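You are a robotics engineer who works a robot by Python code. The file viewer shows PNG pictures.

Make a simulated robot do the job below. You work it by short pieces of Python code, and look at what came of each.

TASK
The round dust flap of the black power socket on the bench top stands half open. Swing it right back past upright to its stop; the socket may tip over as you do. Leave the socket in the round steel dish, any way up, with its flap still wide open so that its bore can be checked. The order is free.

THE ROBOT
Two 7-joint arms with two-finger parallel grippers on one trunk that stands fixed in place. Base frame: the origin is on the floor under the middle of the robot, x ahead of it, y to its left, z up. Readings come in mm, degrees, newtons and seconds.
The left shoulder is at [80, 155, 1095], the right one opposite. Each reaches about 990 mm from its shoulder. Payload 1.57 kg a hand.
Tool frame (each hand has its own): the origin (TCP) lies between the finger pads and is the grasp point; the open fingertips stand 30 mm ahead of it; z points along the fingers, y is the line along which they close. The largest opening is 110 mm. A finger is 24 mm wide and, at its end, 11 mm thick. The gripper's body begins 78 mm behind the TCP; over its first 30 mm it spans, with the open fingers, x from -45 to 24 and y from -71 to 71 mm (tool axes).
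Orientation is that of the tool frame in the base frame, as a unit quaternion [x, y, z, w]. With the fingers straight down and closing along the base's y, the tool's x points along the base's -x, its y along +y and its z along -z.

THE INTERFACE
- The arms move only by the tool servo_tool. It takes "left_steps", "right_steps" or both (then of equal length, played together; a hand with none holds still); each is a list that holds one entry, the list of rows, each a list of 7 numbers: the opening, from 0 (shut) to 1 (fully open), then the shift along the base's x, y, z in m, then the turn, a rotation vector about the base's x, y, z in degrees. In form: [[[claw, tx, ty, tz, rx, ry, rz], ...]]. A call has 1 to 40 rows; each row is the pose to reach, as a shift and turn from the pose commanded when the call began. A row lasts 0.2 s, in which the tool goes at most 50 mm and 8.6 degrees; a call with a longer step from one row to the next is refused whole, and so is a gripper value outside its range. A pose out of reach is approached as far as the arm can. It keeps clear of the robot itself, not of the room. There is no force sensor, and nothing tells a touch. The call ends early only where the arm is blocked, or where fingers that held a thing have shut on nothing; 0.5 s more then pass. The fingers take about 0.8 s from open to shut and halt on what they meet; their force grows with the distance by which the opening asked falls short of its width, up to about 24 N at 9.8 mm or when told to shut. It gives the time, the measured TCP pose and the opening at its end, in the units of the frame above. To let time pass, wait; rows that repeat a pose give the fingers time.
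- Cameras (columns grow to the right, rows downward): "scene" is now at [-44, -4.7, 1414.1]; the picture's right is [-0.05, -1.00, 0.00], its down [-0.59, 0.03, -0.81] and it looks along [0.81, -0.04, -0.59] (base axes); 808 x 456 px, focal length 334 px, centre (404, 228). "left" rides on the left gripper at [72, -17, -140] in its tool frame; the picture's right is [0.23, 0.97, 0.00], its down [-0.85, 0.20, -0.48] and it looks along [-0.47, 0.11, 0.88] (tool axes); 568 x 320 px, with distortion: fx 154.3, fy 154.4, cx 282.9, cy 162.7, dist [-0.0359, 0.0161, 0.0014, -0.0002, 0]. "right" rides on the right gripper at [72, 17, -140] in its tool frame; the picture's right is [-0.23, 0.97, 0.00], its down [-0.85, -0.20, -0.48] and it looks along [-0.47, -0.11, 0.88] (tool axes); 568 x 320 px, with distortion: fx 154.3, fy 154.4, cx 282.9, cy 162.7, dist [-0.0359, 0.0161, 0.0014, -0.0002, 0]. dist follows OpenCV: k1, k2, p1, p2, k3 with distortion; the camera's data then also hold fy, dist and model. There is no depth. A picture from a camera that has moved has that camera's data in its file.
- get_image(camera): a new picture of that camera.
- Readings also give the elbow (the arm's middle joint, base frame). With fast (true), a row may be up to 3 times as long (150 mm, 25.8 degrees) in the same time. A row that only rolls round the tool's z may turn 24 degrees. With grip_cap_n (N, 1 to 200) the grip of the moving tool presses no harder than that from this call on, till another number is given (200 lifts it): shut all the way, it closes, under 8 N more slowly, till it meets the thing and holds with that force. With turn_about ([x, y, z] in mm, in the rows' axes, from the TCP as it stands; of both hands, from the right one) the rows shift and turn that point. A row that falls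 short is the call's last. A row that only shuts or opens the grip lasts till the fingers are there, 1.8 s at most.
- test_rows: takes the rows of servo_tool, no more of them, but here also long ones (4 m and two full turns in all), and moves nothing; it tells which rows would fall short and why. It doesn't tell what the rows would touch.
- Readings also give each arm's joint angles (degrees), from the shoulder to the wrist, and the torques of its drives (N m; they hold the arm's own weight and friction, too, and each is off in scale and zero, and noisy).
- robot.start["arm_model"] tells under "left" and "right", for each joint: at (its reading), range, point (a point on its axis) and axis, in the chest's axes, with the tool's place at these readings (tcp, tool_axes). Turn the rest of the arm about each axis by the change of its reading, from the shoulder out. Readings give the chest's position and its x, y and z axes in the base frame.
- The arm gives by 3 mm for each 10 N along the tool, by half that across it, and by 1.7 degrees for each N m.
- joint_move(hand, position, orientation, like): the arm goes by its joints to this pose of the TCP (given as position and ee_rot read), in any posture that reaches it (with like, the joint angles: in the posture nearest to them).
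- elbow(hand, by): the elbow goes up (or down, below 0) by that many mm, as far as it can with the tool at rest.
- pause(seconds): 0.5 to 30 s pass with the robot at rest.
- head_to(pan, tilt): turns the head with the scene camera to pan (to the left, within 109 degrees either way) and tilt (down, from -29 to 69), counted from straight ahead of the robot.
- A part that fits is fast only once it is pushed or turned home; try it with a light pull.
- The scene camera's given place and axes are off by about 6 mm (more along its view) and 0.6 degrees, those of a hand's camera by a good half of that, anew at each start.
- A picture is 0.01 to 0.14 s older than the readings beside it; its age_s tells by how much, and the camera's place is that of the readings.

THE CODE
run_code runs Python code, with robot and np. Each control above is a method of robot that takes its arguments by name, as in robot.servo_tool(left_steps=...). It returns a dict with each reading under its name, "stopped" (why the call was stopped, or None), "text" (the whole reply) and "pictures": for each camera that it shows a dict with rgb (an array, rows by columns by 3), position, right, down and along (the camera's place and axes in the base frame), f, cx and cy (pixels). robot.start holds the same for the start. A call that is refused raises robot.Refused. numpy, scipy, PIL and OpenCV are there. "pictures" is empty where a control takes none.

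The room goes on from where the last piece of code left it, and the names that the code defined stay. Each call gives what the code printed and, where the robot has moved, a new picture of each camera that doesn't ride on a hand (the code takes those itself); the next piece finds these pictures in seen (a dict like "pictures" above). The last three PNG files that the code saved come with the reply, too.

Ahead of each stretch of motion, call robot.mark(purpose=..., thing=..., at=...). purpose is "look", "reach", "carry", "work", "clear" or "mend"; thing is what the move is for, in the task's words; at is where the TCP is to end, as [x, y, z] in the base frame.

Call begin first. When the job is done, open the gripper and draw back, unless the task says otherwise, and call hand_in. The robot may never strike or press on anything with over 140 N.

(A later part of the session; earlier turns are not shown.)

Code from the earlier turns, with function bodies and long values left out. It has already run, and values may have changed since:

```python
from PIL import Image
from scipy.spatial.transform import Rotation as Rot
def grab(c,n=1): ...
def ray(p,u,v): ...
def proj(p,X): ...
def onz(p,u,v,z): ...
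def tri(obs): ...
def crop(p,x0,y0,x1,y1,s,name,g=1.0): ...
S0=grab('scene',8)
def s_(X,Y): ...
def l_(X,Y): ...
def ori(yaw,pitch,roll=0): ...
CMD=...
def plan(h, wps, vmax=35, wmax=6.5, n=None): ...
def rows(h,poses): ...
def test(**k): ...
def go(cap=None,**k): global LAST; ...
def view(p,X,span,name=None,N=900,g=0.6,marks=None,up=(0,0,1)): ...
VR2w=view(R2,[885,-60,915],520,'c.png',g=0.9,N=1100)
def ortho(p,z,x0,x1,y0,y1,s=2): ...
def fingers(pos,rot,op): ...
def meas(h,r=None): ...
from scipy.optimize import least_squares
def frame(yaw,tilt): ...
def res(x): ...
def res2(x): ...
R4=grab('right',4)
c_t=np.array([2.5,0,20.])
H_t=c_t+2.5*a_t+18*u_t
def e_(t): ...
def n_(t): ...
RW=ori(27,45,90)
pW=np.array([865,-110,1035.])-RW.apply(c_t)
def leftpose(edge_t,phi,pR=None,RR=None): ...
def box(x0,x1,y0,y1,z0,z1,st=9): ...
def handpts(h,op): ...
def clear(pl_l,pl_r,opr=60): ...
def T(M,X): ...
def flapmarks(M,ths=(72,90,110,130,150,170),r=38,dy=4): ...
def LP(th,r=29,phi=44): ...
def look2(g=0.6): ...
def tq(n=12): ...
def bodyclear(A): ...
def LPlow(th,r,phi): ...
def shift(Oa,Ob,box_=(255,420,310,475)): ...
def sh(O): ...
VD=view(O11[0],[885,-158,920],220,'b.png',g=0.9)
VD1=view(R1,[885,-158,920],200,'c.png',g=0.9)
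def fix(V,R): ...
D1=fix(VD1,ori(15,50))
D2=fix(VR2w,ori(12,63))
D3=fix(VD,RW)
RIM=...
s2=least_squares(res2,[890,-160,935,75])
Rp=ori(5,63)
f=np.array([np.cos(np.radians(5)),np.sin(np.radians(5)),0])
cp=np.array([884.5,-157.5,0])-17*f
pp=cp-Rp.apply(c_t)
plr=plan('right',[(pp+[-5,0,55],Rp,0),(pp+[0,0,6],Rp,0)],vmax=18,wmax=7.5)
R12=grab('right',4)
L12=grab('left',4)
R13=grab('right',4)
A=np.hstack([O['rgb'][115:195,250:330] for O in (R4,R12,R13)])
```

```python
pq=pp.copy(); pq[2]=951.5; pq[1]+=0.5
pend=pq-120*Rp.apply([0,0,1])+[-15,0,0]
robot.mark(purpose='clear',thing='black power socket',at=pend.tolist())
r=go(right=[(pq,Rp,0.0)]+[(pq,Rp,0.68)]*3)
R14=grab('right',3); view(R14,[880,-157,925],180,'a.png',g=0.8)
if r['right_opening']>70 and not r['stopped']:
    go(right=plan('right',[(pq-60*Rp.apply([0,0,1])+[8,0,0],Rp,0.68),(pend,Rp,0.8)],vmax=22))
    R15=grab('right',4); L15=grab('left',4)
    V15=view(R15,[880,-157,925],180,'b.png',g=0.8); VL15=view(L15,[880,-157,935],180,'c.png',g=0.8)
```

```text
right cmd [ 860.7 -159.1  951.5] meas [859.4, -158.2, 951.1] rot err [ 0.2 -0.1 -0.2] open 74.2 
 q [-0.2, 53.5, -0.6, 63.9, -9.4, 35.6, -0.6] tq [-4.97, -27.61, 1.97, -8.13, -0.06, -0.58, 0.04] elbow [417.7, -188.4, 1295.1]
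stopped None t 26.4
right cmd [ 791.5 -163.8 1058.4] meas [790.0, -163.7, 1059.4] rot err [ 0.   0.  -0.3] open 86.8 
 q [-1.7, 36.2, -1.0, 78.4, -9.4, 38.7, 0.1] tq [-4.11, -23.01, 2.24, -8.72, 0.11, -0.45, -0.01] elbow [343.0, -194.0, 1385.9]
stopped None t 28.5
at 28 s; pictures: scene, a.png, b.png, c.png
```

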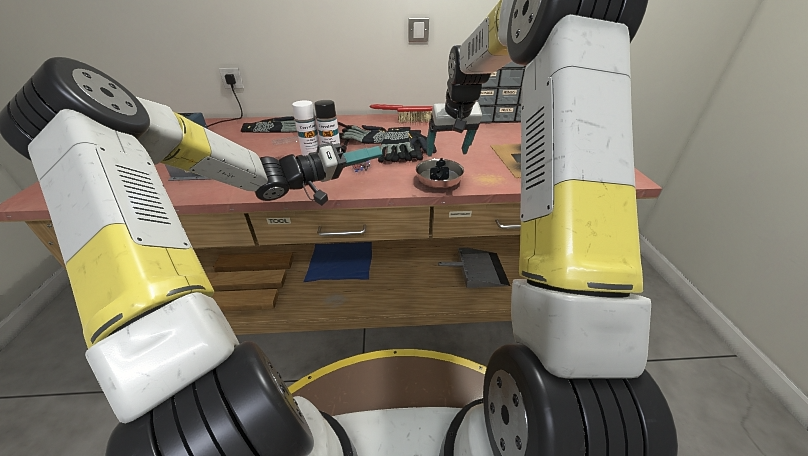

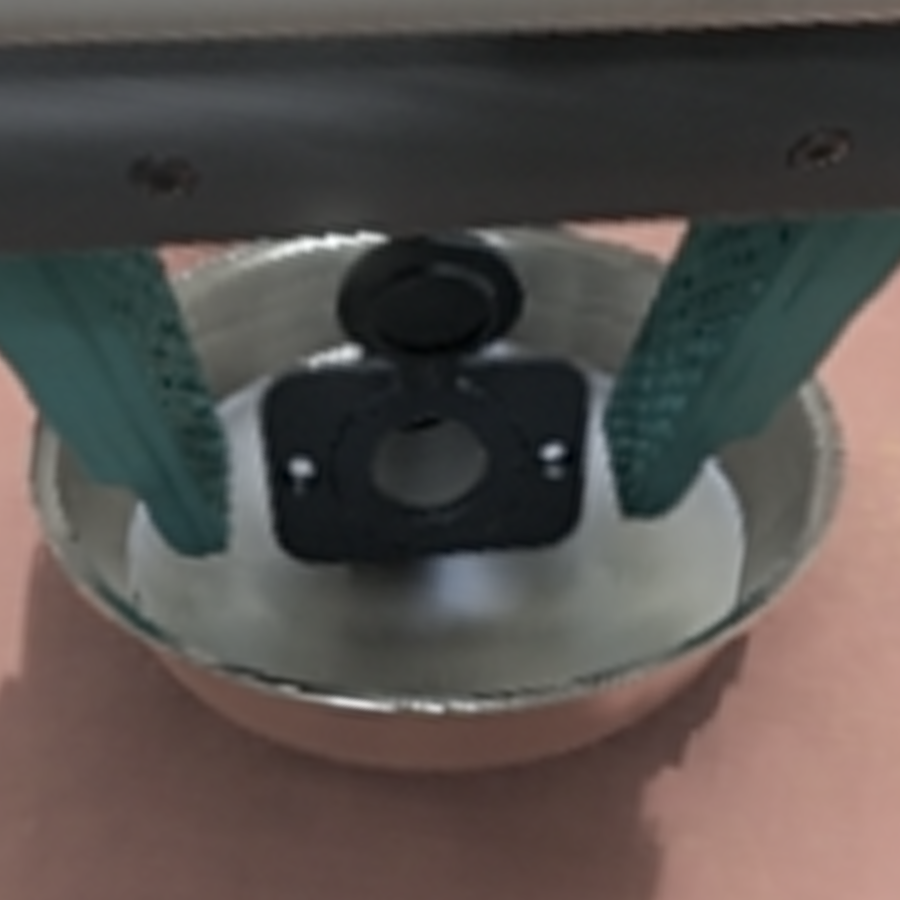

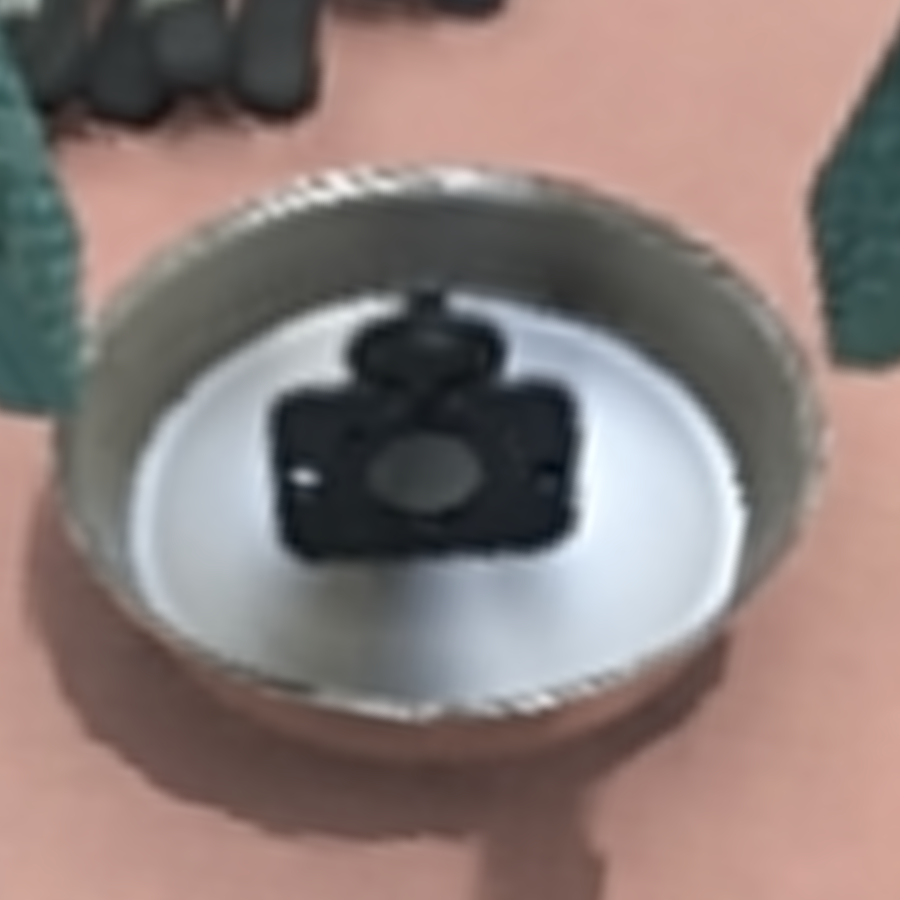

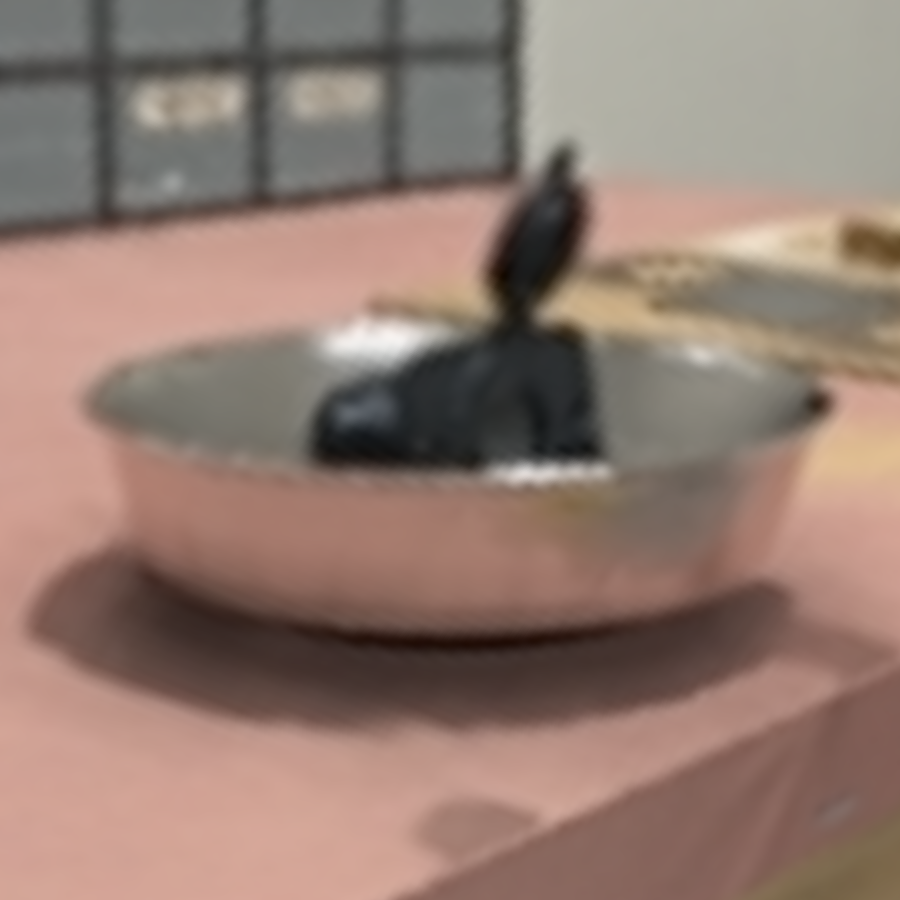

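```python
def fk(h,q):
    m=robot.start['arm_model'][h]; P=np.array(m['point'],float);A=np.array(m['axis'],float); t=np.array(m['tcp'],float)
    for i in range(7):
        R=Rot.from_rotvec(A[i]*np.radians(q[i]-m['at'][i])); o=P[i].copy()
        if i<6: P[i+1:]=o+R.apply(P[i+1:]-o);A[i+1:]=R.apply(A[i+1:])
        t=o+R.apply(t-o)
    C=np.array(robot.start['chest position']); return P+C,A,t+C
X=pW+RW.apply(H_t+28*e_(145))
for h,q,dt in [('left',[15.7,62.7,34.9,75.8,84.1,42.8,-96.9],np.array([-9.07,-29.59,9.42,-4.14,0.7,1.56,-0.14])-[-5.3,-28.8,6.8,-5.0,0.63,0.87,-0.08]),('right',[5.4,42,6,76.8,23.5,23.5,38.9],np.array([-7.09,-23.73,5.12,-6.47,0.66,-0.15,0.06])-[-4.9,-25.7,3.1,-8.2,0.35,-0.6,0.06])]:
    P,A,t=fk(h,q); J=np.cross(A,(X-P)/1000); F=np.linalg.lstsq(J,dt,rcond=None)[0]; Ft=RW.inv().apply(F)
    print(h,t,'F',F,'radial',(Ft@e_(148)).round(1),'tang',(Ft@n_(148)).round(1),'resid',np.round(J@F-dt,2).tolist())
tab=tri([(V15,427,290),(VL15,566,143)]);hin=tri([(V15,425,402),(VL15,515,325)]);print(tab,hin)
d=tab[0]-hin[0]; print('flap angle to flange',90+np.degrees(np.arctan2(d[2],-d@f))-10)
S9=grab('scene',4)
A=np.vstack([O['rgb'][90:200,280:500] for O in (S0,S9)]); Image.fromarray(A.astype(np.uint8)).resize((1100,1100),Image.BICUBIC).save('a.png')
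```

```text
left [ 820.6 -106.1 1075. ] F [-0.5 -4.5  2. ] radial 3.5 tang 3.6 resid [-0.02, 0.09, -0.04, -0.17, -0.2, 0.21, 0.07]
right [ 848.8 -117.2 1054.4] F [-0.7  3.5 -2.1] radial -2.4 tang -3.3 resid [-0.23, 0.03, -0.31, -0.17, -0.15, 0.29, 0.01]
(array([ 846.6, -153. ,  997. ]), [1.4, 1.4]) (array([ 857.5, -152.2,  962.5]), [1.5, 1.5])
flap angle to flange 152.35383118320675
at 28 s; pictures: a.png
```

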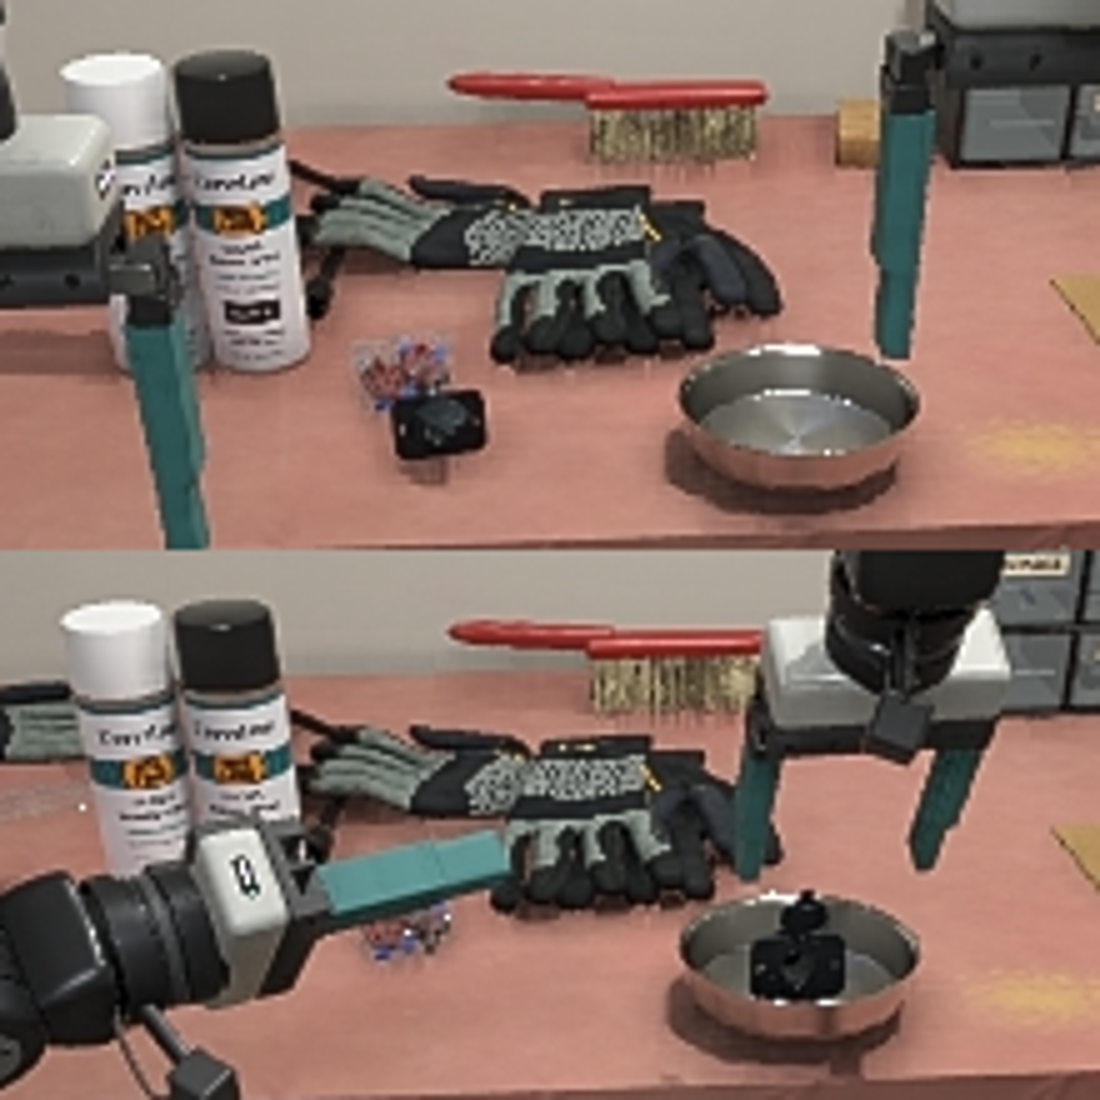

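```python
p,R,_=CMD['left']; pe=p+np.array([-35,35,10])
robot.mark(purpose='clear',thing='black power socket',at=pe.tolist())
go(left=plan('left',[(pe,R,1.0)]))
R16=grab('right',4); view(R16,[880,-157,925],180,'a.png',g=0.8)
```

```text
left cmd [ 691.3   81.4 1078.6] meas [690.9, 81.3, 1078.8] rot err [ 0.1  0.1 -0.1] open 109.6 
 q [40.9, 46.5, 34.4, 103.6, 80.0, 57.7, -102.7] tq [-4.84, -22.83, 5.89, -4.14, 0.6, 1.06, -0.06] elbow [326.2, 375.0, 1308.2]
stopped None t 29.8
at 30 s; pictures: scene, a.png
```

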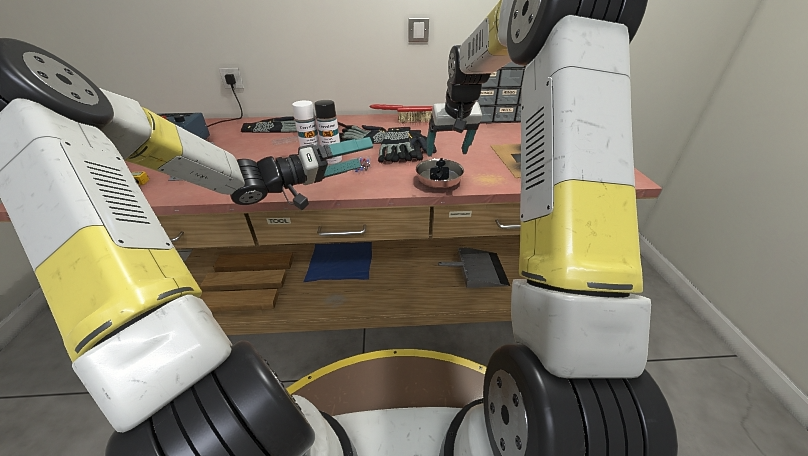

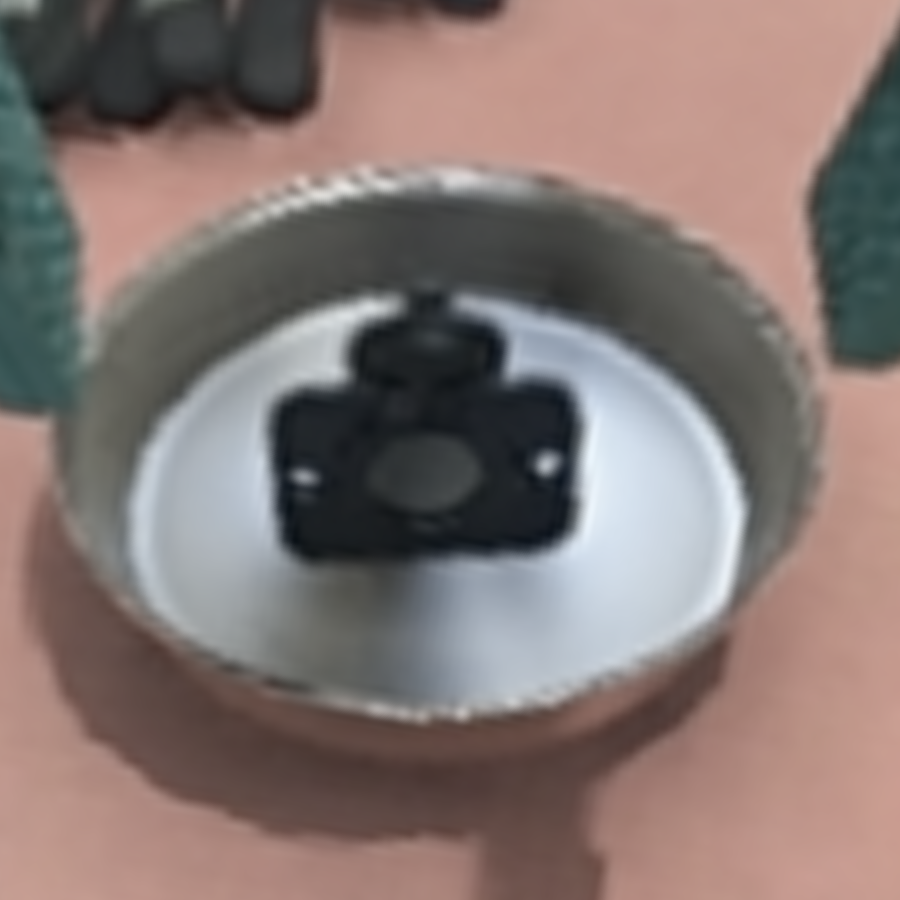

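Request:
hand_in()

```text
Handed in.
```

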